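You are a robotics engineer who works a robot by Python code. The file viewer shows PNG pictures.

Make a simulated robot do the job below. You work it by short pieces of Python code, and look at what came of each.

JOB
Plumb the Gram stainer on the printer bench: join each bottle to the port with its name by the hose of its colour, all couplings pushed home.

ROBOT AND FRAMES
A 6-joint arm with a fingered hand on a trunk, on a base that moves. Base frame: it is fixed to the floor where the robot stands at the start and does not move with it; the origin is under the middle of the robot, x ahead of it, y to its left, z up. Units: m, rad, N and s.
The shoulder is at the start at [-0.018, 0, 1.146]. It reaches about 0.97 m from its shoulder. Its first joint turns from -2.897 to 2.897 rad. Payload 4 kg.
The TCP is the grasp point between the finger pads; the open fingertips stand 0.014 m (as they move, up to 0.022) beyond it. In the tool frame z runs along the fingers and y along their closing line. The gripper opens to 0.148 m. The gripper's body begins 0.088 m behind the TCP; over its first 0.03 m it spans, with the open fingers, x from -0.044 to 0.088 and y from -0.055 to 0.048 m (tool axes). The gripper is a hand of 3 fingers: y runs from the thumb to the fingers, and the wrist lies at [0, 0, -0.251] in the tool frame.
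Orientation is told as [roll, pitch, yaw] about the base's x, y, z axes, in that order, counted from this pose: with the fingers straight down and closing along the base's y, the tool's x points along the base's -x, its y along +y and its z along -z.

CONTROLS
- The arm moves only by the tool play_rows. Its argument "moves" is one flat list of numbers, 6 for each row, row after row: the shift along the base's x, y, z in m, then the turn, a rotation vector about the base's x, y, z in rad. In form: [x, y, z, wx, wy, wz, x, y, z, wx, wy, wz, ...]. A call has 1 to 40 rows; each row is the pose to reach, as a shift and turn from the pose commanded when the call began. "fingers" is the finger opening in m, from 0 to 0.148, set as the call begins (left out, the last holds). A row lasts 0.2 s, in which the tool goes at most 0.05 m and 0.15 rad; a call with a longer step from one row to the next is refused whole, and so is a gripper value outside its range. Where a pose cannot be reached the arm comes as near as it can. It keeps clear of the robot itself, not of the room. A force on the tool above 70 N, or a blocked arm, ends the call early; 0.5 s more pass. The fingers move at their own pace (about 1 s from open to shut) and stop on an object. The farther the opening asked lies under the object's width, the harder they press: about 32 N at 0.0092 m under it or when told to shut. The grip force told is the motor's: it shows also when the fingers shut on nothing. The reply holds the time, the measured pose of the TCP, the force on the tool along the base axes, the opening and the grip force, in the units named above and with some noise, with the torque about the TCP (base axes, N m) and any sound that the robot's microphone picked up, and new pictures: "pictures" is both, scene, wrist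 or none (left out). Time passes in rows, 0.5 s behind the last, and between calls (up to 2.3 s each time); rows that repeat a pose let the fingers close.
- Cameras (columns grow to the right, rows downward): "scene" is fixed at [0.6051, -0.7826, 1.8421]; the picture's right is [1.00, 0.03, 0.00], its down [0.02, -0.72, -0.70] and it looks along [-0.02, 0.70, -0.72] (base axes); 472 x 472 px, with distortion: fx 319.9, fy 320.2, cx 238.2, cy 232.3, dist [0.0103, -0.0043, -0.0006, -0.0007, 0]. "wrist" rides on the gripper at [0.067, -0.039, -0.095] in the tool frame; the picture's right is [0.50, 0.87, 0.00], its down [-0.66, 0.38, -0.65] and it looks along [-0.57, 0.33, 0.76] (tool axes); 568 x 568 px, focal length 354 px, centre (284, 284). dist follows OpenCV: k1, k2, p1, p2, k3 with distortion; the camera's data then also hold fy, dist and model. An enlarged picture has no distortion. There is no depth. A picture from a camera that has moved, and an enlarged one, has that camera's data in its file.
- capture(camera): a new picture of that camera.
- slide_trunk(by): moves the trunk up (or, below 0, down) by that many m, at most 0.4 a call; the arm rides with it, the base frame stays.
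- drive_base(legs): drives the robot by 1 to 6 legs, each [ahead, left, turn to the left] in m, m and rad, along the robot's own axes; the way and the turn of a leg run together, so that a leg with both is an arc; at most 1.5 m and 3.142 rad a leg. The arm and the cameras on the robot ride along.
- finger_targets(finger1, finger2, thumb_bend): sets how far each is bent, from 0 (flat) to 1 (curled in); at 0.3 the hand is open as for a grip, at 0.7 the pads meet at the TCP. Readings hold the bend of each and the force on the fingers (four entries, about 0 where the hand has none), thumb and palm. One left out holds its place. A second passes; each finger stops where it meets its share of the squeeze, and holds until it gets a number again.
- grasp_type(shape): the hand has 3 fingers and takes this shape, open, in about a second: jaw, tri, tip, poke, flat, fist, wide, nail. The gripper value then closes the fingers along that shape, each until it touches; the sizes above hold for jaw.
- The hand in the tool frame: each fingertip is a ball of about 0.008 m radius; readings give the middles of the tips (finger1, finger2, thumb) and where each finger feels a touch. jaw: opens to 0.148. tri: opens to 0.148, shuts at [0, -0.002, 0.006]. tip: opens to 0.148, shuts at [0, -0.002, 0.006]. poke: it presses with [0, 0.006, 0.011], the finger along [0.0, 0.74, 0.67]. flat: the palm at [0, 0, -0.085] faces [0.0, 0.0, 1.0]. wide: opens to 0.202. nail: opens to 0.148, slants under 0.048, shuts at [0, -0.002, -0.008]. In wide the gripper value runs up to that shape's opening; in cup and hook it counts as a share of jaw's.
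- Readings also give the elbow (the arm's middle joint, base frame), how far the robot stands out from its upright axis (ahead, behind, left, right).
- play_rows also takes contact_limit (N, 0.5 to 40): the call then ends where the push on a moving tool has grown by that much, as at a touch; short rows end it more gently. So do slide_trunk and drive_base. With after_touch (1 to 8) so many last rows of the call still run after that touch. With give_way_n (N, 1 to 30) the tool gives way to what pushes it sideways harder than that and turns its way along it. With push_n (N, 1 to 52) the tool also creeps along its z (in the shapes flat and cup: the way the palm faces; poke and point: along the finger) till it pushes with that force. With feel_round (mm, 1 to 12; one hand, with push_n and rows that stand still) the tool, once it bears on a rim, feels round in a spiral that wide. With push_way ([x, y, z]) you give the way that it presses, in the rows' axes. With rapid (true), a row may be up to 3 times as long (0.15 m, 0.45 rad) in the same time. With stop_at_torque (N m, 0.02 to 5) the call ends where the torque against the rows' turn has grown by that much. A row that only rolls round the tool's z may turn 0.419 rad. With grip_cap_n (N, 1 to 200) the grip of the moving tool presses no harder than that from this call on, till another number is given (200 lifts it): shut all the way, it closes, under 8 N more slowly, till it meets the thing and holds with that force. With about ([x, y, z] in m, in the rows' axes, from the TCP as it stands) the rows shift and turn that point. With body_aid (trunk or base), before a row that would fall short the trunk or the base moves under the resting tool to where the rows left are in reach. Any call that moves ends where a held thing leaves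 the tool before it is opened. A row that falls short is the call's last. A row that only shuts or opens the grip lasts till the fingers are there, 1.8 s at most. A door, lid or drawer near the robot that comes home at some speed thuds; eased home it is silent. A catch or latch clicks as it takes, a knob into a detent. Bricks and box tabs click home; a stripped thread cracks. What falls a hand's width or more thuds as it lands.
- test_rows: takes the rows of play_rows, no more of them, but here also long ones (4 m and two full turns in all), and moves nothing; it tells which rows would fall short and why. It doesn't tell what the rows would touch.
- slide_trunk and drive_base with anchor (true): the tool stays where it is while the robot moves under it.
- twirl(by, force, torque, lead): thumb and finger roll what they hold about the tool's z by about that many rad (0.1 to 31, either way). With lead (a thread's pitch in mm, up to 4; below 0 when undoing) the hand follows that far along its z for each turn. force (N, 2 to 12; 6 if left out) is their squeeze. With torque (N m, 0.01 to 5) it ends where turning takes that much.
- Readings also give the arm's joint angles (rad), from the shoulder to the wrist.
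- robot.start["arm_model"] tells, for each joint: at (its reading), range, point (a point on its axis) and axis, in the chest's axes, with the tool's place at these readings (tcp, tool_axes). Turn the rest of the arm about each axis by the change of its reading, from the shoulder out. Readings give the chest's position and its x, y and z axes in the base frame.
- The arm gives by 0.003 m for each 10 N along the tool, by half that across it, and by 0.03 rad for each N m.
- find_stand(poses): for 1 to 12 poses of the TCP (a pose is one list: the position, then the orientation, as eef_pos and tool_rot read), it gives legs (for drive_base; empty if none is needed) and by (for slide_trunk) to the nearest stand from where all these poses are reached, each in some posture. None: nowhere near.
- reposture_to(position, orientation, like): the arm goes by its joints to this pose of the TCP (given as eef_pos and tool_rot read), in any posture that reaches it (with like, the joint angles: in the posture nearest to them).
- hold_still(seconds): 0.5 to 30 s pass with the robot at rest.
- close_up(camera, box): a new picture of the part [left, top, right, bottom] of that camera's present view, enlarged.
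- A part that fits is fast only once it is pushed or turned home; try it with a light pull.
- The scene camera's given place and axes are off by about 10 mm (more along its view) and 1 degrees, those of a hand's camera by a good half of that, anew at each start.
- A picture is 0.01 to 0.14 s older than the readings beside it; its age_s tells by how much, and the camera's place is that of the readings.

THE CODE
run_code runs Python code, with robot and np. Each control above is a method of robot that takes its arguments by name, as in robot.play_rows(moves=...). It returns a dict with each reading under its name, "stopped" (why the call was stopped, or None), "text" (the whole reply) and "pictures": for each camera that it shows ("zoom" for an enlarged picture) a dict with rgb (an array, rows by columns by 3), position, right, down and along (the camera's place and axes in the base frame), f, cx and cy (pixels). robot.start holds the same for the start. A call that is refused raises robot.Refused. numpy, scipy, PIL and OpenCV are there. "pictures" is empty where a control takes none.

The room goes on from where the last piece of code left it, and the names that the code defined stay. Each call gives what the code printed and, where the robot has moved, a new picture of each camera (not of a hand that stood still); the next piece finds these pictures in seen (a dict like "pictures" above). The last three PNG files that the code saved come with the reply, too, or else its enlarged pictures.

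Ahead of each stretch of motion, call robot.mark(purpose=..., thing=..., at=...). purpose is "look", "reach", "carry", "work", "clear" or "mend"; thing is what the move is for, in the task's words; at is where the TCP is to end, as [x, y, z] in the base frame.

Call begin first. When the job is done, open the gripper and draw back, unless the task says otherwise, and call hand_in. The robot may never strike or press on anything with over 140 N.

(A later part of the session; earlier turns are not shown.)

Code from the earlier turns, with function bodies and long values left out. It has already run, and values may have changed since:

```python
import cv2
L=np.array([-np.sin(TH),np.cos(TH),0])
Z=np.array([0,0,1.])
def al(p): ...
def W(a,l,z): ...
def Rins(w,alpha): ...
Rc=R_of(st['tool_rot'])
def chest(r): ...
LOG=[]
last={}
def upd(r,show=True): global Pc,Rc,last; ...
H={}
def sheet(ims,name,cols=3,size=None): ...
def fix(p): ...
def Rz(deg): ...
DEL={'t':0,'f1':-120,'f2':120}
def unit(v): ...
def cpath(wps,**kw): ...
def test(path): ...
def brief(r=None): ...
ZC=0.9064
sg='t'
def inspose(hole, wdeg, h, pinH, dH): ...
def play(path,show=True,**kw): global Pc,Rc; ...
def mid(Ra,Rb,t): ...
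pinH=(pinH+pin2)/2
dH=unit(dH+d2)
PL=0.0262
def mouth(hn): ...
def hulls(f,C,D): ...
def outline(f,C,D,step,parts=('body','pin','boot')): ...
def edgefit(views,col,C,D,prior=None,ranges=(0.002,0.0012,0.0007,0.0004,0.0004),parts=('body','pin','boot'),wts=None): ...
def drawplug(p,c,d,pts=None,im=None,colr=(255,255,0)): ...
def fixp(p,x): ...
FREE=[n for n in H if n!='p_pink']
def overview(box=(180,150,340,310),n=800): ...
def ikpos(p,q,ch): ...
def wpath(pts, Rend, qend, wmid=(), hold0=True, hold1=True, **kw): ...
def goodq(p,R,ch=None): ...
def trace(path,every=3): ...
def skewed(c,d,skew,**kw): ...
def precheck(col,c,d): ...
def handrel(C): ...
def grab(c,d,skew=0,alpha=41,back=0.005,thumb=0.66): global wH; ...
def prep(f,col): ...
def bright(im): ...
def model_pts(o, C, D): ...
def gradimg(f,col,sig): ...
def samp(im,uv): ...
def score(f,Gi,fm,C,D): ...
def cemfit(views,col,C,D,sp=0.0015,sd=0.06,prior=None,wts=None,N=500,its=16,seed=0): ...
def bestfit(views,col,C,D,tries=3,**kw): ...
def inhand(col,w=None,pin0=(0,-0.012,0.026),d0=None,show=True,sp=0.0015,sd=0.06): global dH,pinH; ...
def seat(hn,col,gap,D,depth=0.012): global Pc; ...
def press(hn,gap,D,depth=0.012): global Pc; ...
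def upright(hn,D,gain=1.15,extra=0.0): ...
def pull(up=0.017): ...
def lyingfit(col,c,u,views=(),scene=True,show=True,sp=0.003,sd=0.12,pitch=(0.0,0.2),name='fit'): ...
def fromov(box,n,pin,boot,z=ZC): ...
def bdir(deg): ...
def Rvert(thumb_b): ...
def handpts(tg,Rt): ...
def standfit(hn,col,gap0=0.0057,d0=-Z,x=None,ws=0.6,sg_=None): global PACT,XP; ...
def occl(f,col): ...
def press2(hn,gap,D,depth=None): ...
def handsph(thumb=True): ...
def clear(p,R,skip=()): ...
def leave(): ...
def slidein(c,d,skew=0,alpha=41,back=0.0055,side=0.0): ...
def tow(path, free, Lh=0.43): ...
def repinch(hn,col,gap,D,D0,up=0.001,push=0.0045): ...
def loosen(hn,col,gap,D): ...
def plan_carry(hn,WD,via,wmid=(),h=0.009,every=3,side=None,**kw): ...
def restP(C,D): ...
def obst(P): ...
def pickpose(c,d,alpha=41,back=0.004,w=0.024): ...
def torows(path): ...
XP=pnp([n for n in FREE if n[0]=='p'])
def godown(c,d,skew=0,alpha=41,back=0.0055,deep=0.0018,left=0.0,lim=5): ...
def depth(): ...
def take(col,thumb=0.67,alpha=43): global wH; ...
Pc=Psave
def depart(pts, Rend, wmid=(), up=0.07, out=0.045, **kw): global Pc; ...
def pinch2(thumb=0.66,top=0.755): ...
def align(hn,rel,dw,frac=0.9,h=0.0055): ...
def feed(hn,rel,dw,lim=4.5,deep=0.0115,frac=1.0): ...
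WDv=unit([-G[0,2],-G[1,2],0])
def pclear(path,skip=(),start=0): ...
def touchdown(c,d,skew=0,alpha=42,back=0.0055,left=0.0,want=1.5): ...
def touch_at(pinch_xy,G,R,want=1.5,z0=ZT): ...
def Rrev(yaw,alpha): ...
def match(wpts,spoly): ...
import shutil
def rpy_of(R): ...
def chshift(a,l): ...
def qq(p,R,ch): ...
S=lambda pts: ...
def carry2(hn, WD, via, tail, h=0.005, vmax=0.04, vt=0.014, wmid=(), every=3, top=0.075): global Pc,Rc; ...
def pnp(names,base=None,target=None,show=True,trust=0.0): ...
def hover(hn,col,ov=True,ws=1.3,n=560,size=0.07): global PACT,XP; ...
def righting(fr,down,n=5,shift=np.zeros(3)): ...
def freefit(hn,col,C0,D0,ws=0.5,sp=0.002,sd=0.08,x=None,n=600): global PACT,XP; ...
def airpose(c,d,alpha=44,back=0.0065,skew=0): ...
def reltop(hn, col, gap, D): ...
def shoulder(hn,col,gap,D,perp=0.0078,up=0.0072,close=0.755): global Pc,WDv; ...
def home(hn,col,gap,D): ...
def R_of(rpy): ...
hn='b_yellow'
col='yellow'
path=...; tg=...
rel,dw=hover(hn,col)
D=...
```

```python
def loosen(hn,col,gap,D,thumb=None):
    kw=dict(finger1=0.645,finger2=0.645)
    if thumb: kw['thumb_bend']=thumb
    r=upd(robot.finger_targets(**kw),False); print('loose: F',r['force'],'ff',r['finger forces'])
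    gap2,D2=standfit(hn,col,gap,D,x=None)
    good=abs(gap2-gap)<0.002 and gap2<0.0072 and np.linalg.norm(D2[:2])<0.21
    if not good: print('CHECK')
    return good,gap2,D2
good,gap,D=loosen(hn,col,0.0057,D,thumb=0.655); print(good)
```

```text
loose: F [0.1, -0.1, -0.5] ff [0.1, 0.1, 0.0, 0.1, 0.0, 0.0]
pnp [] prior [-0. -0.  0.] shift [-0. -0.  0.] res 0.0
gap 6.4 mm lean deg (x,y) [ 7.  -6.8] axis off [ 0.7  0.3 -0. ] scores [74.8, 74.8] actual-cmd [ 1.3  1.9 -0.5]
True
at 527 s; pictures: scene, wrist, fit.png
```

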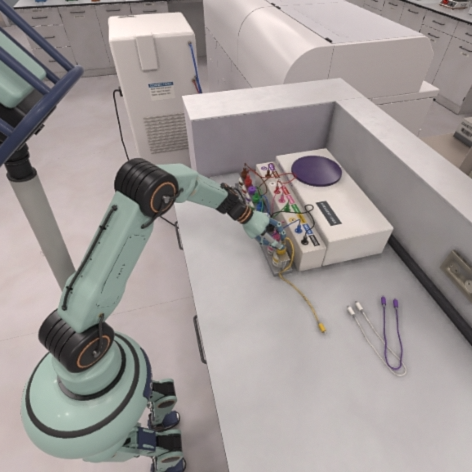

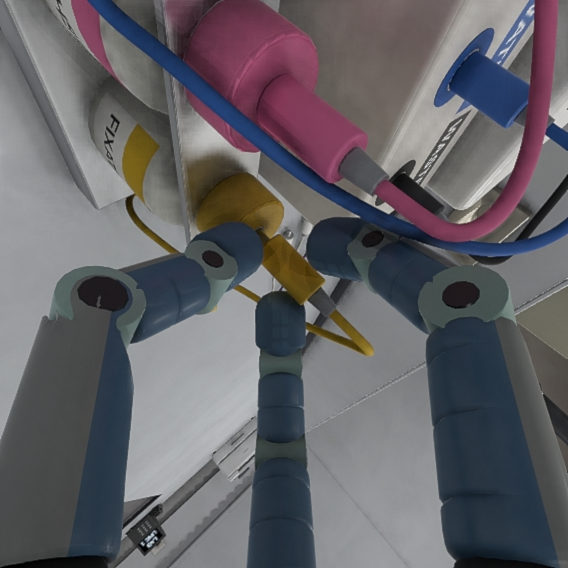

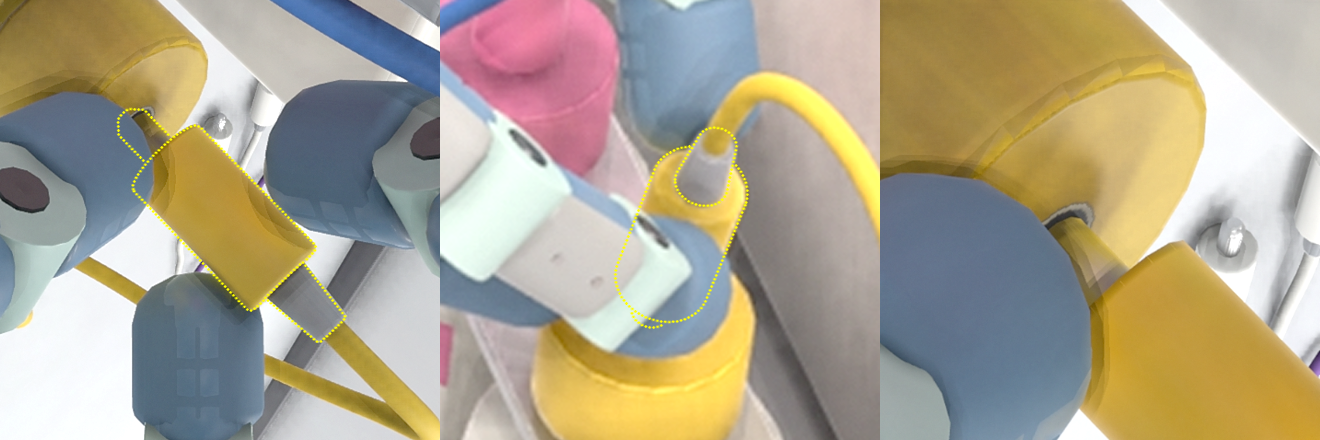

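```python
def shoulder(hn,col,gap,D,perp=0.0078,up=0.0072,close=0.755,lat=1.0):
    global Pc,WDv
    X=H[hn]; G=Rc@Rz(-DEL[sg]); wd=unit(np.cross(Z,G[:,0])); wd=wd*np.sign(wd@-G[:,2]); WDv=wd; top=X-D*(gap+PL); Rn=Rins(wd,40)@Rz(DEL[sg])
    sdv=np.cross(Z,wd); top=top-sdv*((top-X)@sdv)*(1-lat)
    dv=reltop(hn,col,gap,D); dv=dv*min(1,0.003/np.linalg.norm(dv))
    Pc=PACT-dv+Z*0.0005
    tgt=top+wd*perp+Z*up; print('move',np.round(np.array([(tgt-Pc)@wd,(tgt-Pc)@sdv,(tgt-Pc)[2]])*1000,1))
    r=play([(Pc*0.55+tgt*0.45,mid(Rc,Rn,0.45)),(tgt,Rn)],show=False,fingers=0.024)
    r=upd(robot.finger_targets(finger1=close,finger2=close),False); print('on the shoulder: F',r['force'],'ff',r['finger forces'][:2],[np.round(t,4).tolist() for t in r['fingertips'][:2]])
    return standfit(hn,col,gap,D,sg_=0.001)
gap,D=shoulder(hn,col,gap,D,perp=0.0068,up=0.0066,lat=0.3)
```

```text
top seen off by [ 0.8  0.1 -0.1] lean [ 6.7 -6.7] [52.7, 52.6]
move [-8.9  1.6 13.3]
on the shoulder: F [0.5, 1.3, 2.3] ff [7.2, 7.1] [[0.0081, 0.0032, 0.0041], [-0.0079, 0.0017, 0.0035]]
pnp [] prior [-0.  0.  0.] shift [-0.  0.  0.] res 0.0
gap 5.6 mm lean deg (x,y) [ 2.7 -5.3] axis off [-0.3 -0.8 -0.1] scores [49.7, 49.7] actual-cmd [ 0.1 -1.7  0. ]
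at 529 s; pictures: scene, wrist, fit.png
```

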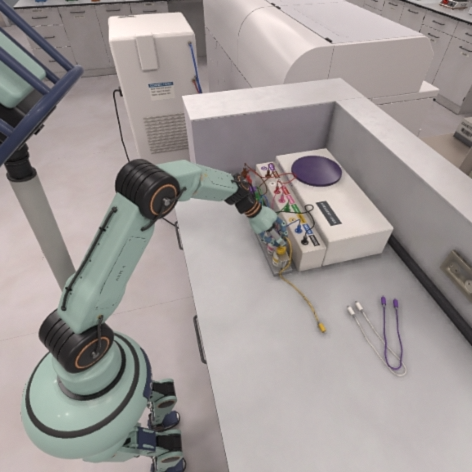

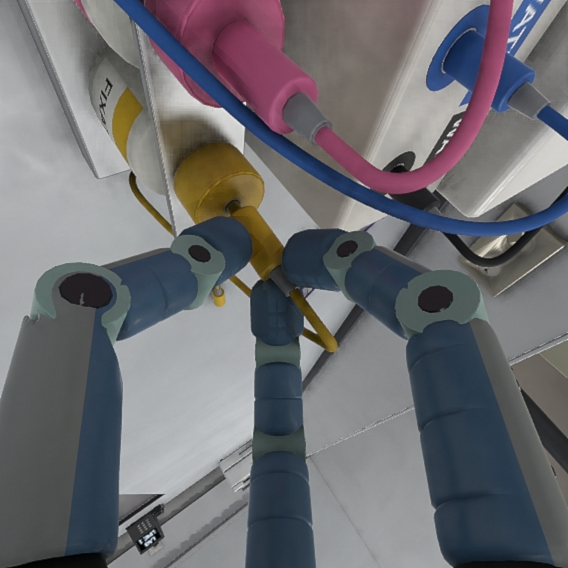

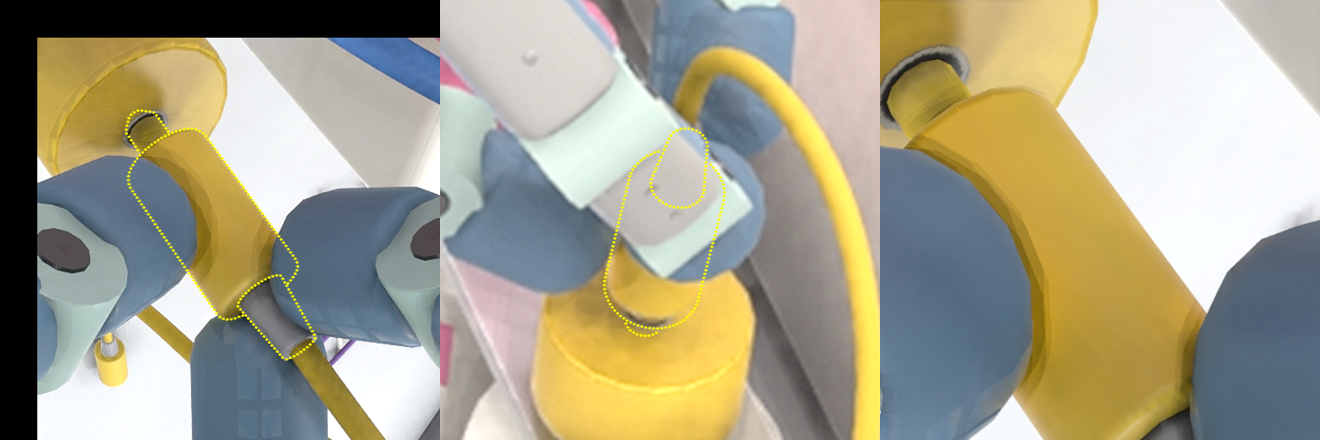

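```python
brief()
def tipsontop(hn,col,gap,D):
    C,D2,Ra=freefit(hn,col,H[hn]-D*(gap+PL/2),D,ws=0.5,sp=0.001,sd=0.03,x=XP); top=C-D2*PL/2; sdv=np.cross(Z,WDv)
    for t in last['fingertips']:
        v=PACT+Ra@np.array(t)-top; print('tip: up %.1f, toward robot %.1f, side %.1f'%(-v@D2*1000,v@unit(WDv-D2*(WDv@D2))*1000,v@sdv*1000))
    return C,D2
tipsontop(hn,col,gap,D)
for e in LOG[-400:]:
    if 'fingertips' in e and e.get('shape')=='fingers' and min(e['finger forces'][:2])>4 and 0.012<e['fingertips'][0][0]-e['fingertips'][1][0]<0.0205 and e['clock']>395: print(e['clock'],e['bend'],e['fingertips'][:2],e['touch'][:2],e['force'])
```

```text
bend [0.7, 0.71, 0.63] ff [7.2, 7.1, 0.0, 0.0, 1.1, 0.0] tq [0.04, -0.01, -0.01] 
 tips(grip) [[0.0081, 0.0032, 0.0041], [-0.0079, 0.0017, 0.0035], [0.0001, -0.0208, 0.0064]]
 touch(grip) [[0.0048, 0.0011, 0.0057], [-0.0027, 0.0007, 0.0034], [0.001, -0.0163, 0.0114]]
  ['mean force: [-0.02, 0.06, 1.2]']
ball-hole [-0.2 -1.1 -1.1] lean [ 2.1 -4.5] [48.5, 48.5, 48.5] top in tool [-0.7 -2.   7.6] d in tool [ 0.074 -0.687  0.723]
tip: up 5.4, toward robot -1.4, side -8.9
tip: up 6.0, toward robot 0.2, side 7.1
tip: up -12.1, toward robot 14.4, side -0.9
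400.4 [0.7, 0.7, 0.64] [[0.0096, 0.0031, 0.004], [-0.01, 0.0037, 0.0035]] [[0.0038, 0.0015, 0.0053], [-0.0046, 0.0023, 0.0052]] [0.6, -0.2, 2.7]
402.2 [0.7, 0.7, 0.64] [[0.0088, 0.0048, 0.0035], [-0.0088, 0.0051, 0.0037]] [[0.0039, 0.0045, 0.0065], [-0.0052, 0.0046, 0.0058]] [-1.4, -1.4, 14.4]
423.8 [0.7, 0.71, 0.63] [[0.0098, 0.0028, 0.0036], [-0.0096, 0.0011, 0.0028]] [[0.0035, 0.0022, 0.0038], [-0.004, 0.0014, 0.0054]] [-0.2, -0.3, 2.0]
425.9 [0.7, 0.7, 0.63] [[0.0089, 0.0058, 0.0039], [-0.0087, 0.0058, 0.0028]] [[0.0041, 0.0049, 0.0059], [-0.0053, 0.0041, 0.0059]] [-0.6, -1.2, 14.9]
460.1 [0.7, 0.71, 0.63] [[0.0092, 0.0023, 0.0034], [-0.0067, 0.0017, 0.0018]] [[0.0049, -0.0002, 0.0038], [-0.0032, -0.0011, 0.0037]] [0.1, -0.7, 2.3]
463.0 [0.72, 0.71, 0.63] [[0.0069, 0.001, 0.0029], [-0.0078, 0.0023, 0.0036]] [[0.0014, -0.002, 0.0035], [-0.004, -0.0014, 0.0041]] [-0.4, -0.6, 0.5]
467.3 [0.67, 0.66, 0.7] [[0.0092, 0.0089, 0.0075], [-0.0099, 0.0104, 0.0073]] [[0.0049, 0.0057, 0.0059], [-0.0059, 0.0064, 0.0059]] [-0.2, -0.1, 0.1]
468.9 [0.67, 0.66, 0.7] [[0.0092, 0.0089, 0.0075], [-0.0103, 0.0109, 0.0069]] [[0.0051, 0.0057, 0.0055], [-0.0059, 0.0071, 0.0061]] [0.3, -0.4, 0.5]
471.1 [0.67, 0.66, 0.7] [[0.0087, 0.0102, 0.0073], [-0.0103, 0.0109, 0.0069]] [[0.0055, 0.0064, 0.0057], [-0.006, 0.0075, 0.0059]] [-0.1, 0.8, -0.5]
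477.5 [0.7, 0.7, 0.63] [[0.0092, 0.0034, 0.0032], [-0.0096, 0.0039, 0.0043]] [[0.0039, 0.0032, 0.0048], [-0.0045, 0.0029, 0.0053]] [-0.1, 0.1, 3.4]
479.2 [0.69, 0.69, 0.63] [[0.0094, 0.0061, 0.0044], [-0.0089, 0.0078, 0.0033]] [[0.0038, 0.0062, 0.0081], [-0.0046, 0.007, 0.0068]] [0.8, -0.8, 16.8]
501.8 [0.71, 0.7, 0.64] [[0.0094, 0.0029, 0.003], [-0.0086, 0.003, 0.0025]] [[0.0035, 0.0019, 0.0038], [-0.0035, 0.001, 0.0042]] [-0.1, 0.0, 2.0]
503.9 [0.7, 0.69, 0.64] [[0.0089, 0.0069, 0.0037], [-0.0097, 0.0075, 0.0047]] [[0.0034, 0.0051, 0.0052], [-0.0053, 0.0053, 0.0055]] [0.9, -0.5, 14.0]
528.5 [0.7, 0.71, 0.63] [[0.0081, 0.0032, 0.0041], [-0.0079, 0.0017, 0.0035]] [[0.0048, 0.0011, 0.0057], [-0.0027, 0.0007, 0.0034]] [0.5, 1.3, 2.3]
at 529 s; pictures: fit.png
```

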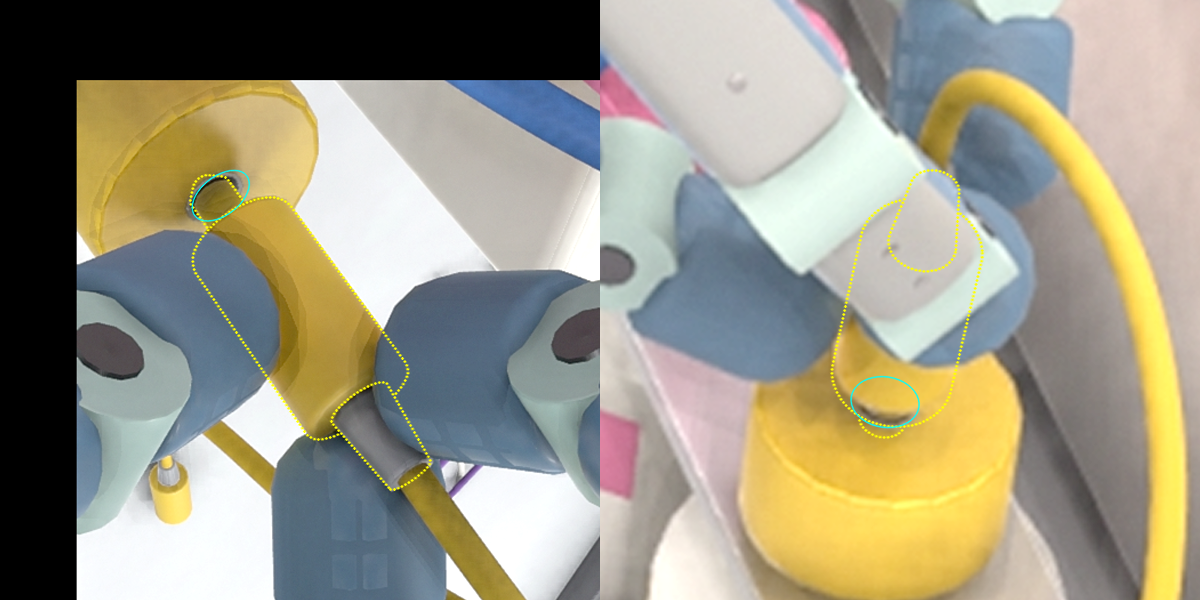

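```python
ok=press2(hn,gap,unit([-0.055,0.08,-1]),depth=0.0168); print(ok); brief()
if ok:
    pull(0.016); zc,za=mouth(hn); sheet([bright(zc['rgb']),bright(za['rgb']),overview((220,190,380,350),760)],'home',3,600)
```

```text
OFF [ 0.0001 -0.0016  0.0072]
pressed: F [1.6, -0.7, 18.3] ff [11.6, 13.9] heard snap None
True
 bend [0.69, 0.7, 0.64] ff [11.6, 13.9, 0.0, 0.1, 0.0, 0.0] tq [-0.03, -0.12, 0.03] 
 tips(grip) [[0.0096, 0.0055, 0.0037], [-0.0081, 0.0063, 0.0045], [-0.0007, -0.0199, 0.006]]
 touch(grip) [[0.0049, 0.0039, 0.0062], [-0.004, 0.0037, 0.0051], None]
  ['heard: snap']
pull: F [2.6, -0.5, -0.3] ff [3.6, 3.5] None
at 532 s; pictures: scene, wrist, home.png
```

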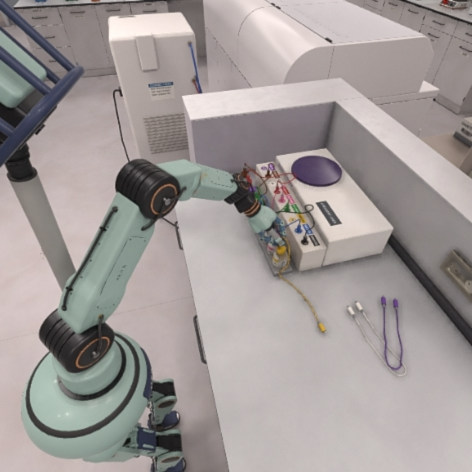

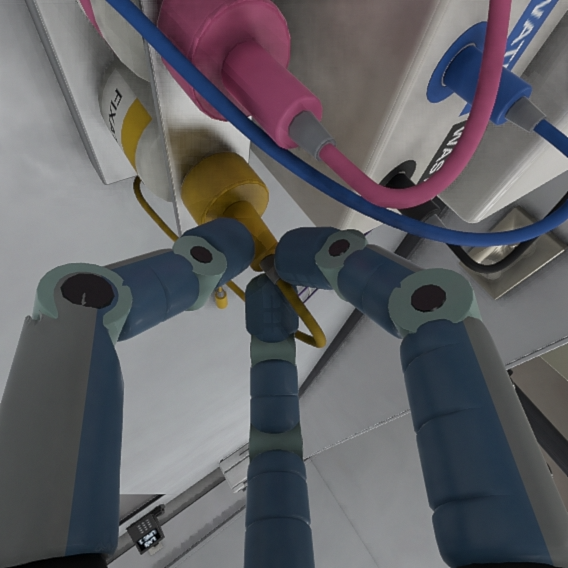

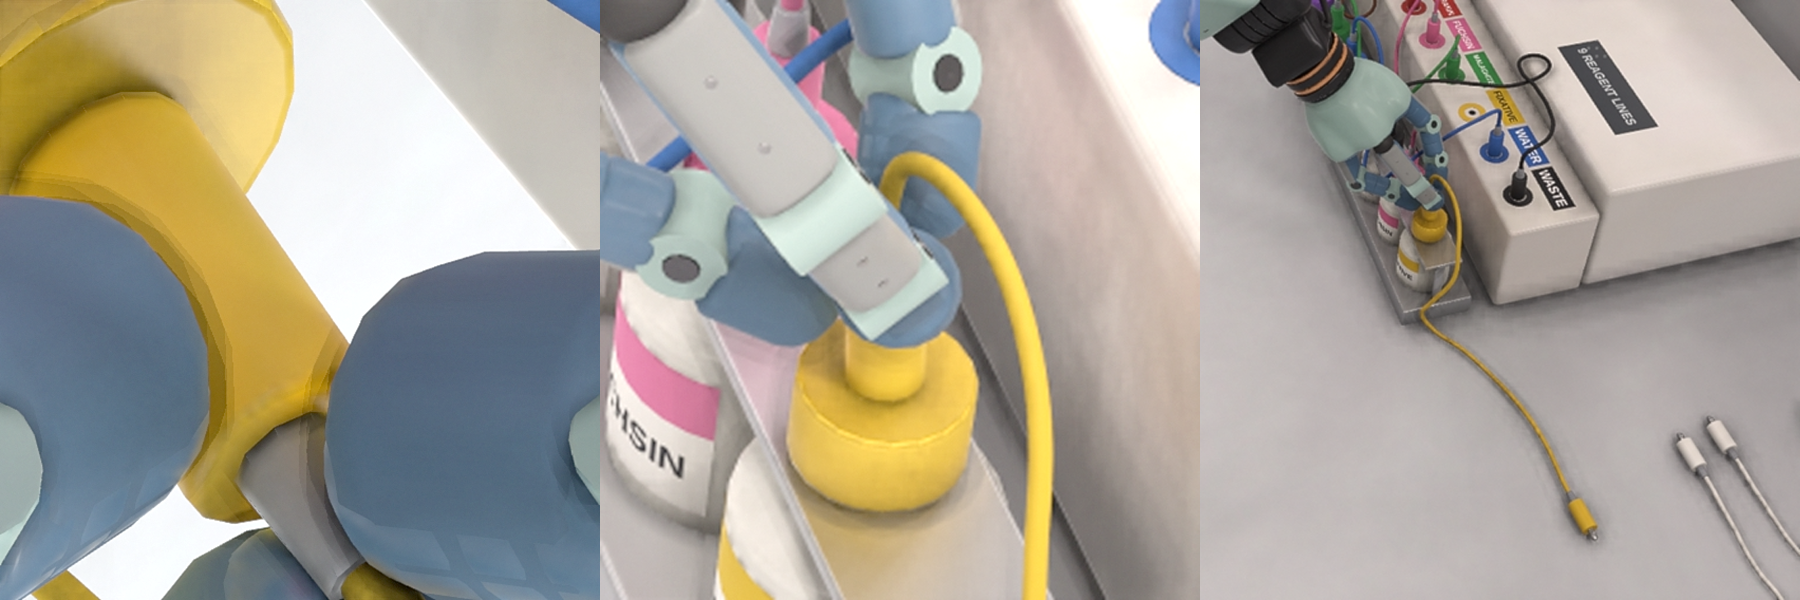

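```python
c,u=fromov((220,190,380,350),600,(395,540),(370,492)); c,d=lyingfit('yellow',c,u,name='f1',pitch=(0,0.1))
for sk in (0,8,15):
    tg,Rt=skewed(c,d,sk,alpha=43,back=0.0055); print(sk,np.round(al(tg-0.251*Rt[:,2]),3),qq(tg,Rt,chest(last)),clear(tg,Rt)[:2])
```

```text
yellow c [ 0.8459 -0.2801  0.9066] al [ 0.7253 -0.5177  0.9066] yaw -69.6 pitch -1.4 scores [46.7, 46.7, 46.7] spread 0.0
0 [ 0.714 -0.325  1.087] [-0.25, 1.04, 1.07, -0.9, 1.3, -0.94] [(28, 'machine', [0.0, 0.0, -0.25]), (30, 'p_black', [0.0, 0.0, -0.25])]
8 [ 0.689 -0.328  1.087] [-0.26, 0.97, 1.23, -0.98, 1.16, -0.94] [(32, 'b_yellow', [0.0, 0.0, -0.25]), (41, 'machine', [0.0, 0.0, -0.25])]
15 [ 0.667 -0.334  1.087] [-0.26, 0.92, 1.35, -1.07, 1.06, -0.93] [(37, 'b_yellow', [0.0, 0.0, -0.25]), (54, 'b_yellow_cap', [0.0, 0.0, -0.25])]
at 532 s; pictures: f1.png
```

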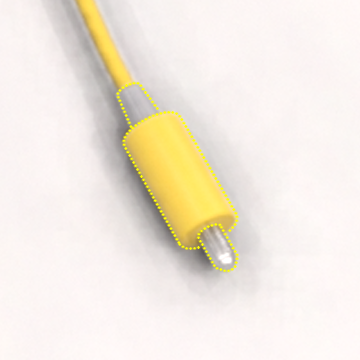

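```python
d=unit([d[0],d[1],0]); SK=8; AL=45
tg,Rt=skewed(c,d,SK,alpha=AL,back=0.0055)
path=depart([W(0.63,-0.33,1.16),W(0.70,-0.50,1.10),tg+Z*0.07,tg+Z*0.018],Rt,vmax=0.045,wmax=0.145)
trace(path,3); t=test(path); m=pclear(path,start=2)
if 'every row' in t and m>15:
    robot.mark(purpose='reach',thing='other yellow plug',at=tg.tolist())
    r=play(path,fingers=0.024); brief(); OTHER=[]
    C,D=precheck('yellow',c,d)
```

```text
0 [ 0.668 -0.24   1.05 ] wr [ 0.52 -0.17  1.24] [-0.65  0.55  1.59 -1.    0.84  1.78] 
3 [ 0.636 -0.223  1.114] wr [ 0.49 -0.15  1.31] [-0.72  0.44  1.59 -0.92  0.96  1.64] 
6 [ 0.629 -0.228  1.13 ] wr [ 0.48 -0.15  1.32] [-0.73  0.4   1.6  -0.92  0.99  1.22] 
9 [ 0.626 -0.25   1.144] wr [ 0.48 -0.16  1.33] [-0.71  0.37  1.62 -0.92  1.02  0.78] 
12 [ 0.629 -0.297  1.153] wr [ 0.5  -0.2   1.34] [-0.65  0.33  1.65 -0.92  1.05  0.33] 
15 [ 0.649 -0.374  1.143] wr [ 0.54 -0.25  1.33] [-0.51  0.36  1.63 -0.92  1.08 -0.14] 
18 [ 0.694 -0.479  1.095] wr [ 0.62 -0.32  1.28] [-0.32  0.53  1.5  -0.92  1.11 -0.61] 
21 [ 0.722 -0.511  0.989] wr [ 0.68 -0.34  1.17] [-0.25  0.8   1.31 -0.92  1.14 -0.96] 
23 [ 0.725 -0.513  0.938] wr [ 0.69 -0.34  1.12] [-0.24  0.92  1.24 -0.92  1.14 -1.  ] 
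24 rows: every row is in reach
least room [((58, 'b_yellow', [0.0, 0.0, -0.25]), 23), ((67, 'b_pink', [0.0, -0.02, 0.01]), 2), ((69, 'b_yellow', [0.0, 0.0, -0.25]), 22)]
t 538.1 stop None pos [ 0.8469 -0.2772  0.9369] al [ 0.7271 -0.5152  0.9369] rpy [-0.777, 0.0, 0.498] F [0.2, 0.3, 0.1] w 0.0245 gf 0.0
 bend [0.63, 0.64, 0.63] ff [0.1, 0.0, 0.0, 0.0, 0.0, 0.1] tq [0.0, -0.01, 0.01] 
 tips(grip) [[0.0166, 0.0101, 0.0067], [-0.0168, 0.0095, 0.006], [0.0001, -0.0203, 0.0056]]
yellow c [ 0.8452 -0.2813  0.9072] al [ 0.7242 -0.5187  0.9072] yaw -68.5 pitch 0.6 scores [75.7, 75.7, 75.7] spread 0.0
at 538 s; pictures: scene, wrist, fit.png
```

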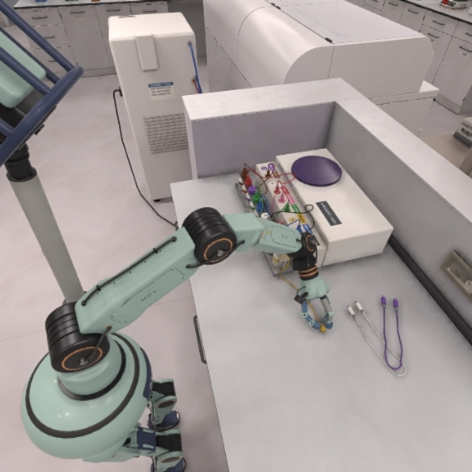

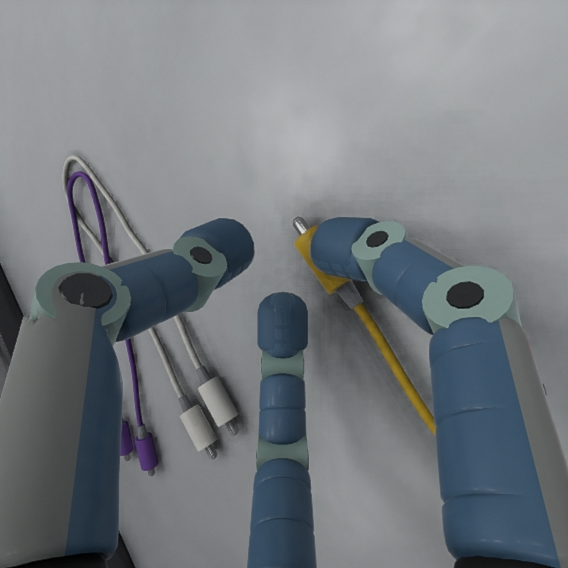

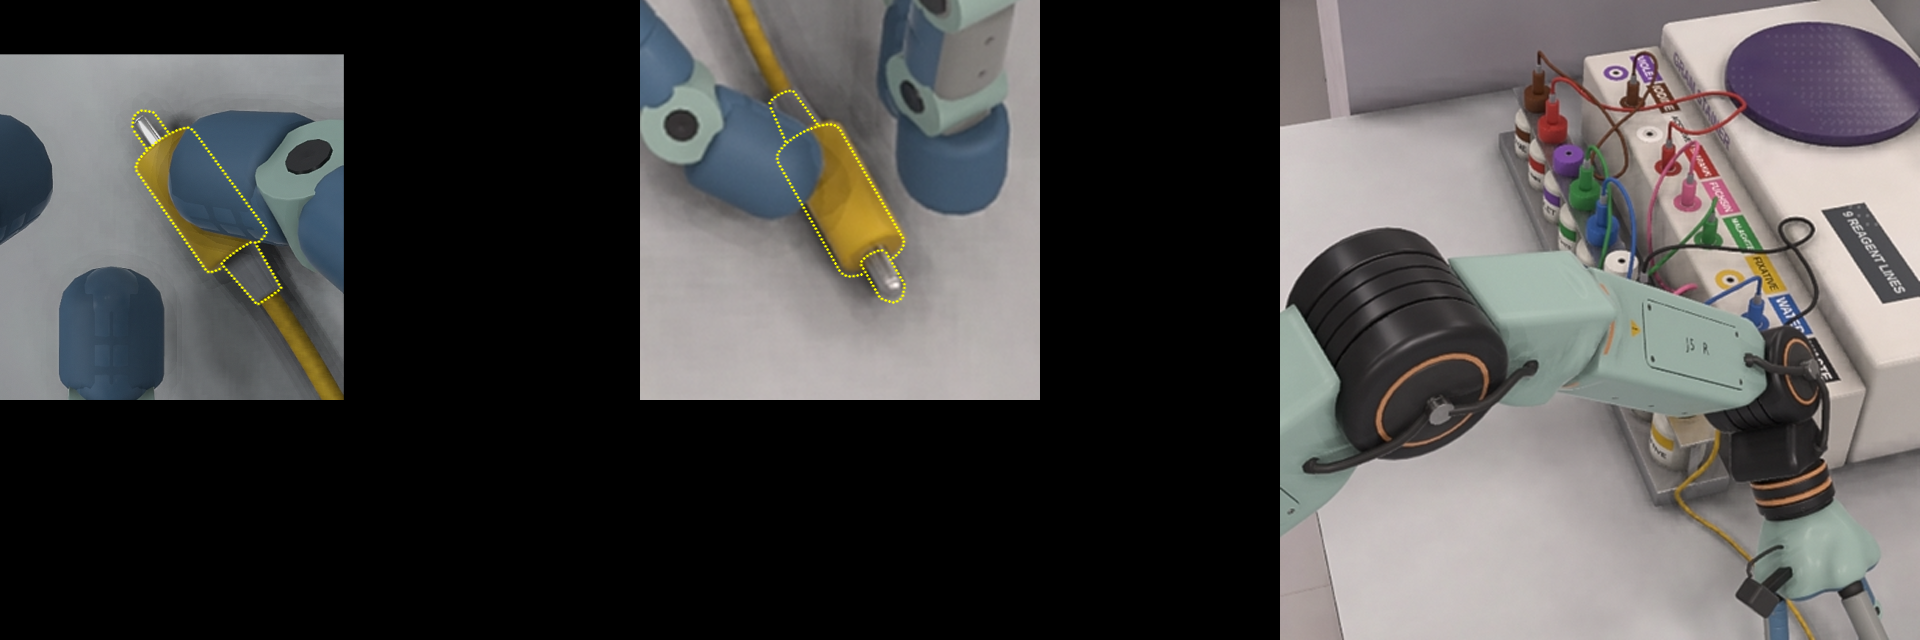

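```python
c=np.array([C[0],C[1],ZC]); d=unit([D[0],D[1],0])
ok=touchdown(c,d,5,43,want=1.8); print(ok); brief()
if ok: ok=take('yellow',thumb=0.668,alpha=43)
```

```text
cmd-cam [-2.3  1.9  2.1] cmd-eef [-2.3  1.7  1.1]
down by [ -3.5   1.  -19.5]
t 539.6 stop None pos [ 0.8422 -0.2744  0.9186] al [ 0.7234 -0.5112  0.9186] rpy [-0.814, -0.003, 0.466] F [0.1, 0.3, 3.4] w 0.0246 gf 0.0
 ff [2.0, 1.5, 0.0, 0.0, 0.1, 0.1] left [0. 0. 0.]
True
 bend [0.64, 0.64, 0.63] ff [2.0, 1.5, 0.0, 0.0, 0.1, 0.1] tq [0.02, 0.04, 0.03] 
 tips(grip) [[0.0166, 0.008, 0.0059], [-0.0168, 0.0091, 0.0063], [0.0001, -0.0203, 0.0056]]
 touch(grip) [[0.0165, 0.0132, 0.0128], [-0.0142, 0.0129, 0.0139], None]
step 1 [3.1, 3.6] [0.0135, -0.0142]
t 541.5 stop None pos [ 0.8424 -0.2768  0.9172] al [ 0.7229 -0.5135  0.9172] rpy [-0.812, -0.004, 0.467] F [0.2, -0.5, -0.4] w 0.0072 gf 6.9
 bend [0.67, 0.68, 0.66] ff [6.6, 6.6, 0.1, 0.0, 0.1, 0.1] tq [0.0, 0.02, -0.01] 
 tips(grip) [[0.0117, 0.0031, 0.0063], [-0.0118, 0.004, 0.0059], [0.0003, -0.0157, 0.0061]]
 touch(grip) [[0.0071, 0.0045, 0.0072], [-0.0075, 0.0037, 0.0058], None]
  ['mean force: [-0.17, 0.21, 1.21]']
in hand: pin [ 0.0006 -0.015   0.0273] d [ 0.0295 -0.7207  0.6926] alpha 46.1 scores [48.8, 48.8, 48.8] spread 0.1
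tips above the axis (mm) [2.6 2.3] from the rear [5.7 4. ]
at 542 s; pictures: scene, wrist, fit.png
```

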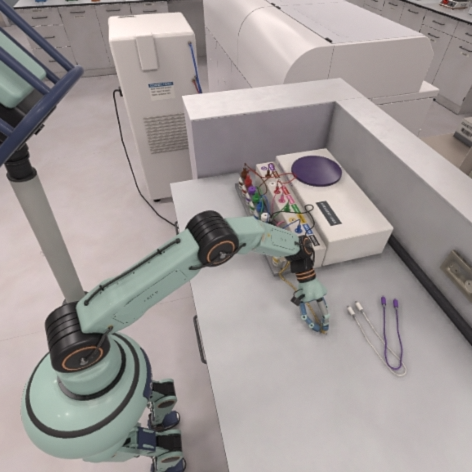

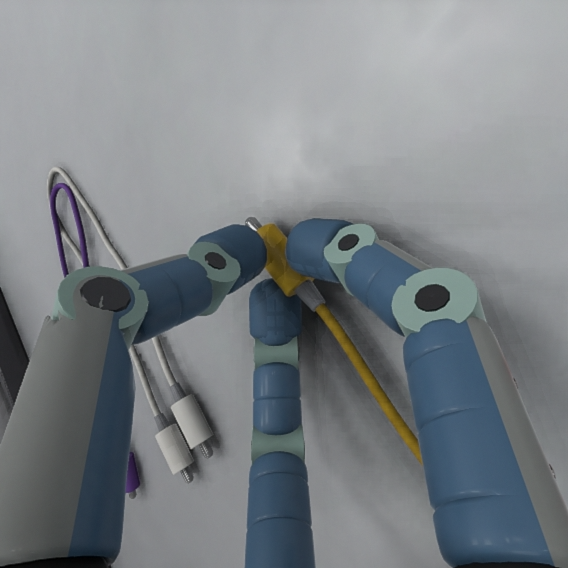

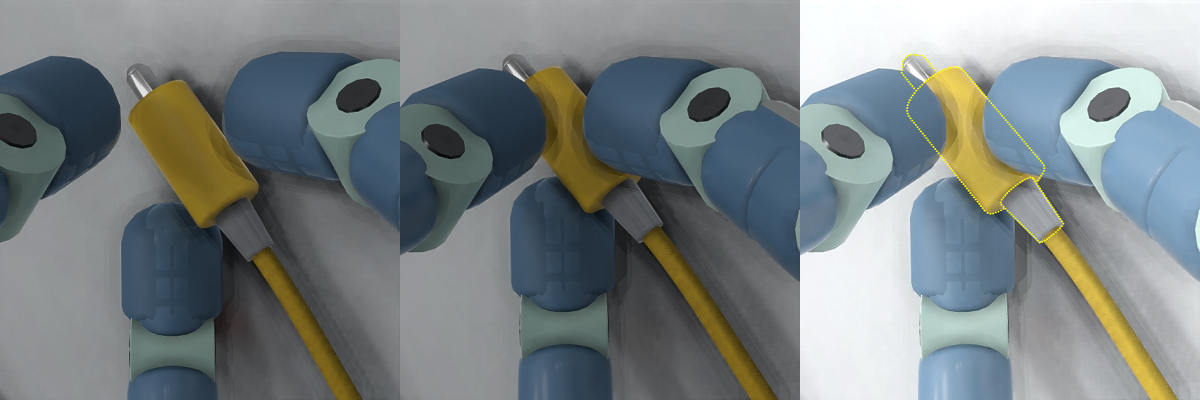

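```python
hn='p_yellow'; WD=-30
tg,Rt,path=plan_carry(hn,WD,[W(0.69,-0.50,1.07),W(0.58,-0.42,1.20),W(0.54,-0.22,1.25),W(0.68,-0.135,1.23)],h=0.08,vmax=0.042,wmid=[(-0.92,1.1,0.8)],wmax=0.145)
t=test(path); m=pclear(path,start=1)
if 'every row' in t and m>15:
    robot.mark(purpose='carry',thing='yellow plug to the fixative port',at=(tg-Z*0.075).tolist())
    r=play(path); brief()
w=robot.capture(camera='wrist')['pictures']['wrist']; zz=robot.close_up(camera='scene',box=[240,170,330,260])['pictures']['zoom']
sheet([cv2.resize(zz['rgb'],(900,900),interpolation=cv2.INTER_CUBIC),cv2.resize(bright(w['rgb']),(900,900),interpolation=cv2.INTER_CUBIC)],'fit',2)
```

```text
goal [-0.73  0.95  0.65 -0.88  1.29  1.42]
0 [ 0.722 -0.511  0.922] wr [ 0.69 -0.33  1.09] [-0.26  0.97  1.21 -0.94  1.18 -0.95] 
3 [ 0.709 -0.506  1.017] wr [ 0.66 -0.33  1.19] [-0.27  0.74  1.37 -0.94  1.17 -0.76] 
6 [ 0.668 -0.483  1.094] wr [ 0.6  -0.32  1.27] [-0.33  0.5   1.57 -0.93  1.15 -0.34] 
9 [ 0.615 -0.442  1.159] wr [ 0.52 -0.29  1.34] [-0.44  0.26  1.75 -0.93  1.13  0.09] 
12 [ 0.57  -0.36   1.213] wr [ 0.44 -0.25  1.39] [-0.64  0.09  1.83 -0.92  1.13  0.53] 
15 [ 0.56  -0.242  1.24 ] wr [ 0.4  -0.17  1.42] [-0.84  0.15  1.69 -0.91  1.15  0.89] 
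18 [ 0.643 -0.159  1.234] wr [ 0.48 -0.08  1.41] [-0.83  0.47  1.24 -0.89  1.22  1.18] 
21 [ 0.743 -0.136  1.175] wr [ 0.58 -0.05  1.35] [-0.75  0.85  0.73 -0.88  1.28  1.39] 
23 [ 0.756 -0.136  1.128] wr [ 0.6  -0.04  1.3 ] [-0.73  0.95  0.65 -0.88  1.29  1.42] 
24 rows: every row is in reach
least room [((48, 'b_yellow', [0.0, 0.0, -0.25]), 1), ((61, 'p_green', [0.0, -0.03, -0.0]), 23), ((73, 'p_green', [0.0, -0.03, -0.0]), 22)]
t 546.7 stop None pos [0.764  0.0943 1.1257] al [ 0.7577 -0.1358  1.1257] rpy [0.816, -0.036, -1.804] F [-0.1, -0.8, 1.0] w 0.0072 gf 6.6
 bend [0.67, 0.68, 0.66] ff [6.3, 6.4, 0.1, 0.0, 0.0, 0.0] tq [0.01, -0.02, 0.0] 
 tips(grip) [[0.0117, 0.0031, 0.0063], [-0.0118, 0.004, 0.0059], [0.0003, -0.0157, 0.0061]]
 touch(grip) [[0.0066, 0.0041, 0.0069], [-0.0064, 0.004, 0.007], None]
at 547 s; pictures: scene, wrist, fit.png
```

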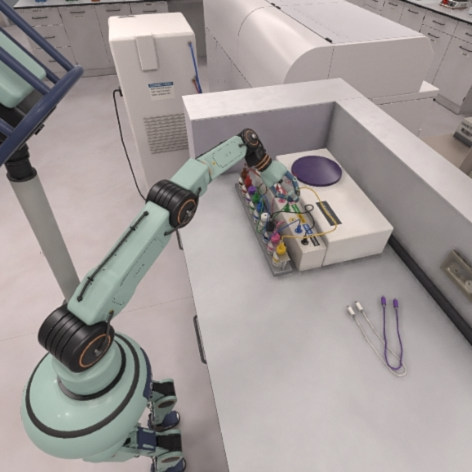

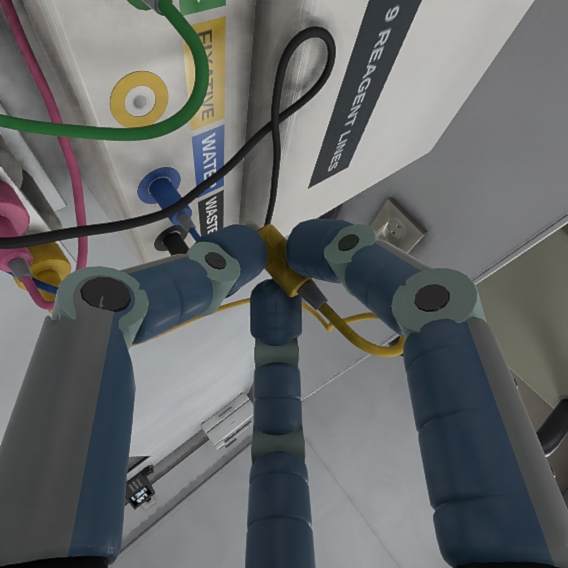

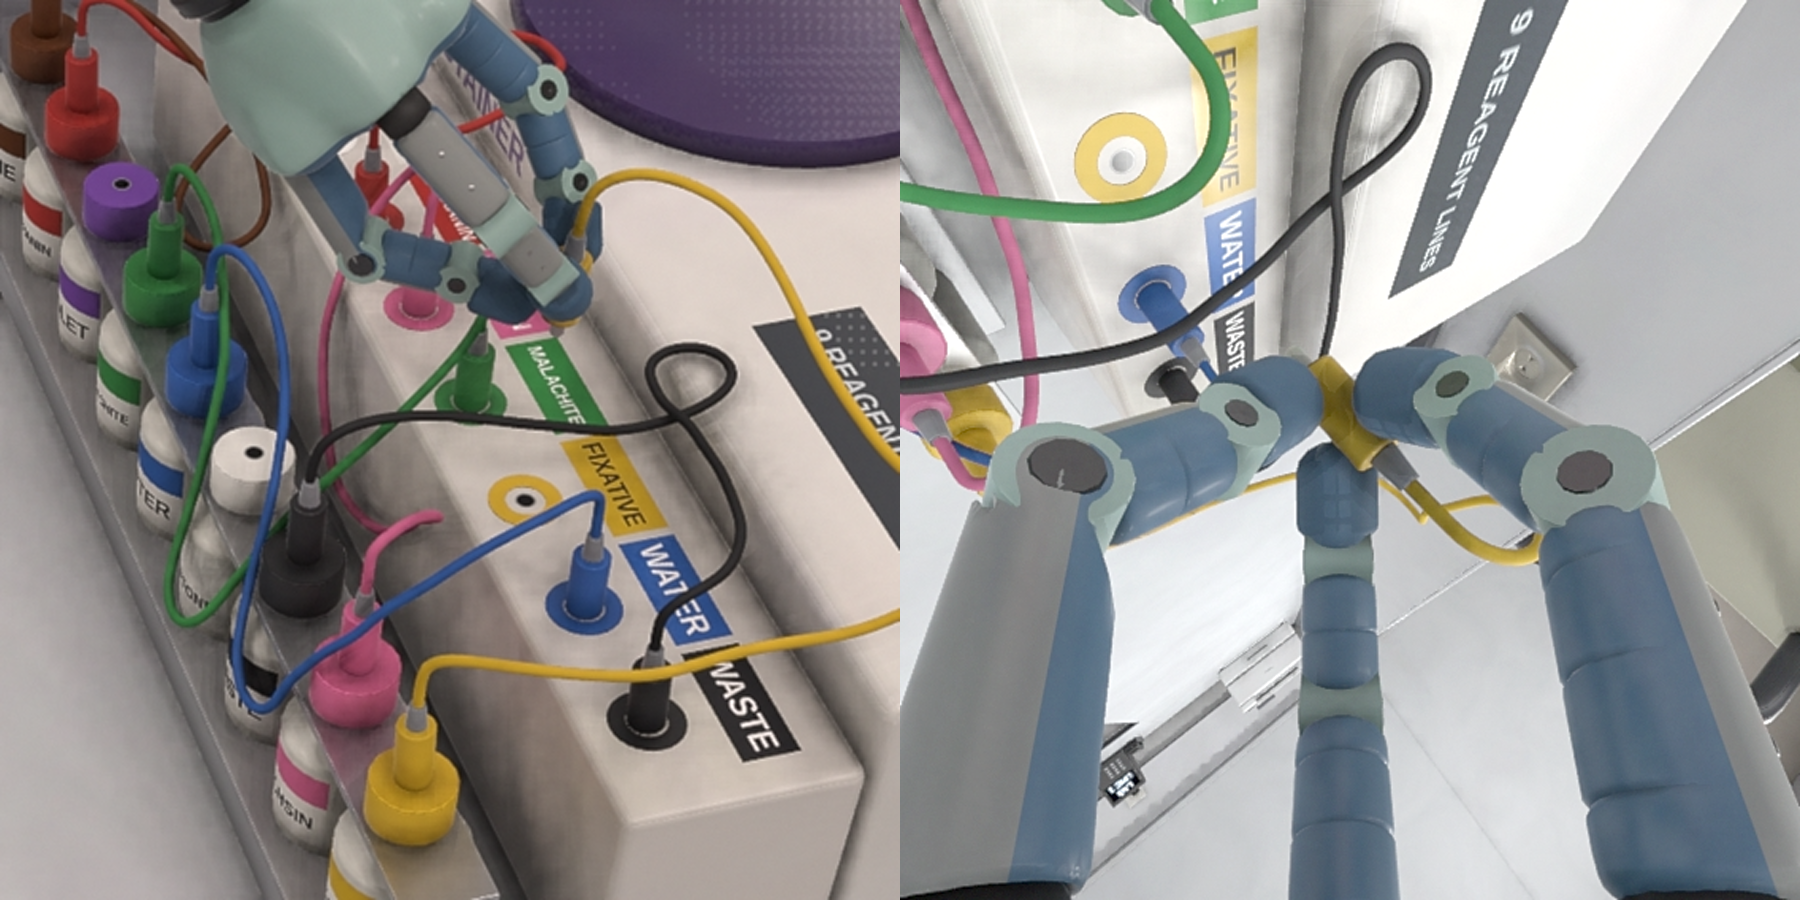

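```python
x=pnp(FREE,trust=0.6); fw=fixp(w,x); fz=fix(zz); nz=zz['rgb'].shape[0]/900; k=568/900
print('black'); bk_=[(310,470),(325,440),(360,422),(420,415),(500,420),(580,428),(640,427),(690,412),(730,385)]
match(S([(905,385),(980,375),(1050,365),(1120,350),(1180,325),(1230,290),(1280,245),(1330,200)]),bk_)
print('green'); g_=[(490,310),(470,340),(430,385),(380,432),(330,478),(280,530),(240,580)]
match(S([(905,192),(980,203),(1060,210),(1140,207),(1200,178)]),g_)
print(al(H[hn])); im=inhand(col,pin0=pinH,d0=dH,show=True); depth()
```

```text
pnp [('p_yellow', 16, [-1.1, -0.1])] prior [-1.4 -0.6  1.5] shift [0.2 1.  1.5] res 1.4
black
(3.2, 243.0) [ 0.691 -0.135  1.062] 0.0000
(50.5, 236.7) [ 0.704 -0.137  1.066] 0.0000
(94.7, 230.4) [ 0.717 -0.14   1.069] 0.0001
(138.8, 220.9) [ 0.733 -0.146  1.069] 0.0000
(176.7, 205.1) [ 0.751 -0.151  1.067] 0.0001
(208.3, 183.0) [ 0.77  -0.153  1.062] 0.0000
(239.8, 154.6) [ 0.792 -0.152  1.055] 0.0001
(271.4, 126.2) [ 0.814 -0.148  1.051] 0.0000
green
(3.2, 121.2) [ 0.711 -0.115  1.036] 0.0000
(50.5, 128.1) [ 0.722 -0.114  1.046] 0.0000
(101.0, 132.5) [ 0.734 -0.113  1.057] 0.0001
(151.5, 130.6) [ 0.747 -0.109  1.068] 0.0000
(189.3, 112.3) [ 0.757 -0.101  1.074] 0.0000
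[ 0.7641 -0.141   1.0156]
in hand: pin [-0.0004 -0.0154  0.0266] d [ 0.005  -0.7592  0.6509] alpha 49.4 scores [45.1, 45.1, 45.0] spread 0.0
tips above the axis (mm) [3.3 3. ] from the rear [5.7 4.6]
at 547 s; pictures: hand.png
```

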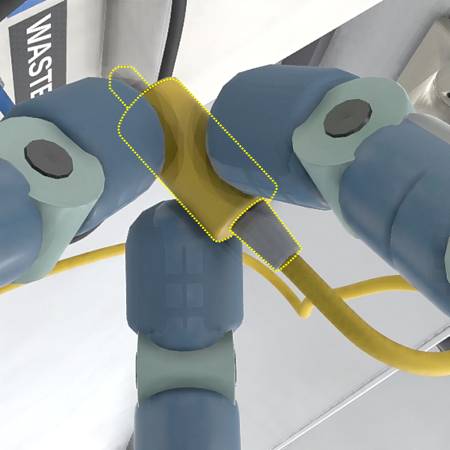

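```python
tg,Rt=inspose(H[hn],WD,0.006,pinH,dH); print(clear(tg-Z*0.012,Rt,skip=('machine',)),clear(tg+L*0.006+Z*0.012,Rt,skip=('machine',)))
path=cpath([(tg+L*0.007+Z*0.055,Rt),(tg+L*0.007+Z*0.014,Rt),(tg+L*0.002+Z*0.003,Rt),(tg,Rt)],vmax=0.015); t=test(path)
if 'every row' in t:
    r=play(path); brief(); OTHER=['black','green','blue']; rel,dw=hover(hn,col); depth()
```

```text
[(9, 'b_white_cap', [0.0, -0.06, -0.04]), (14, 'p_green', [0.04, 0.02, -0.02]), (17, 'b_black_cap', [0.0, -0.06, -0.04])] [(25, 'p_green', [0.02, 0.01, 0.0]), (25, 'b_black', [0.0, -0.05, -0.03]), (31, 'b_white_cap', [0.0, -0.06, -0.04])]
7 rows: every row is in reach
t 548.6 stop None pos [0.7633 0.093  1.0536] al [ 0.7567 -0.1369  1.0536] rpy [0.871, -0.013, -1.796] F [-0.6, 0.1, 0.1] w 0.0071 gf 6.3
 bend [0.67, 0.68, 0.66] ff [6.3, 6.6, 0.0, 0.0, 0.1, 0.0] tq [0.01, 0.03, 0.0] 
 tips(grip) [[0.0117, 0.0031, 0.0063], [-0.0118, 0.004, 0.0059], [0.0003, -0.0157, 0.0061]]
 touch(grip) [[0.0073, 0.0031, 0.0075], [-0.007, 0.004, 0.0072], None]
in hand: pin [ 0.0002 -0.0158  0.0259] d [ 0.0104 -0.7635  0.6457] alpha 49.8 scores [33.5, 33.3, 33.2] spread 0.2
pnp [('p_yellow', 15, [-0.0, -1.6])] prior [-0.5  0.8 -0.6] shift [ 0.4  1.3 -0.3] res 0.8
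wrist only: pin-hole mm [0.8 0.4 9.7] lean [0.1 0.2] actual-cmd [ 1.3 -0.   0.8]
both views: pin-hole mm [0.8 0.4 9.7] lean [-0.5  0.7] [66.0, 66.0]
tips above the axis (mm) [2.8 2.5] from the rear [5.9 4.7]
at 549 s; pictures: scene, wrist, fit.png
```

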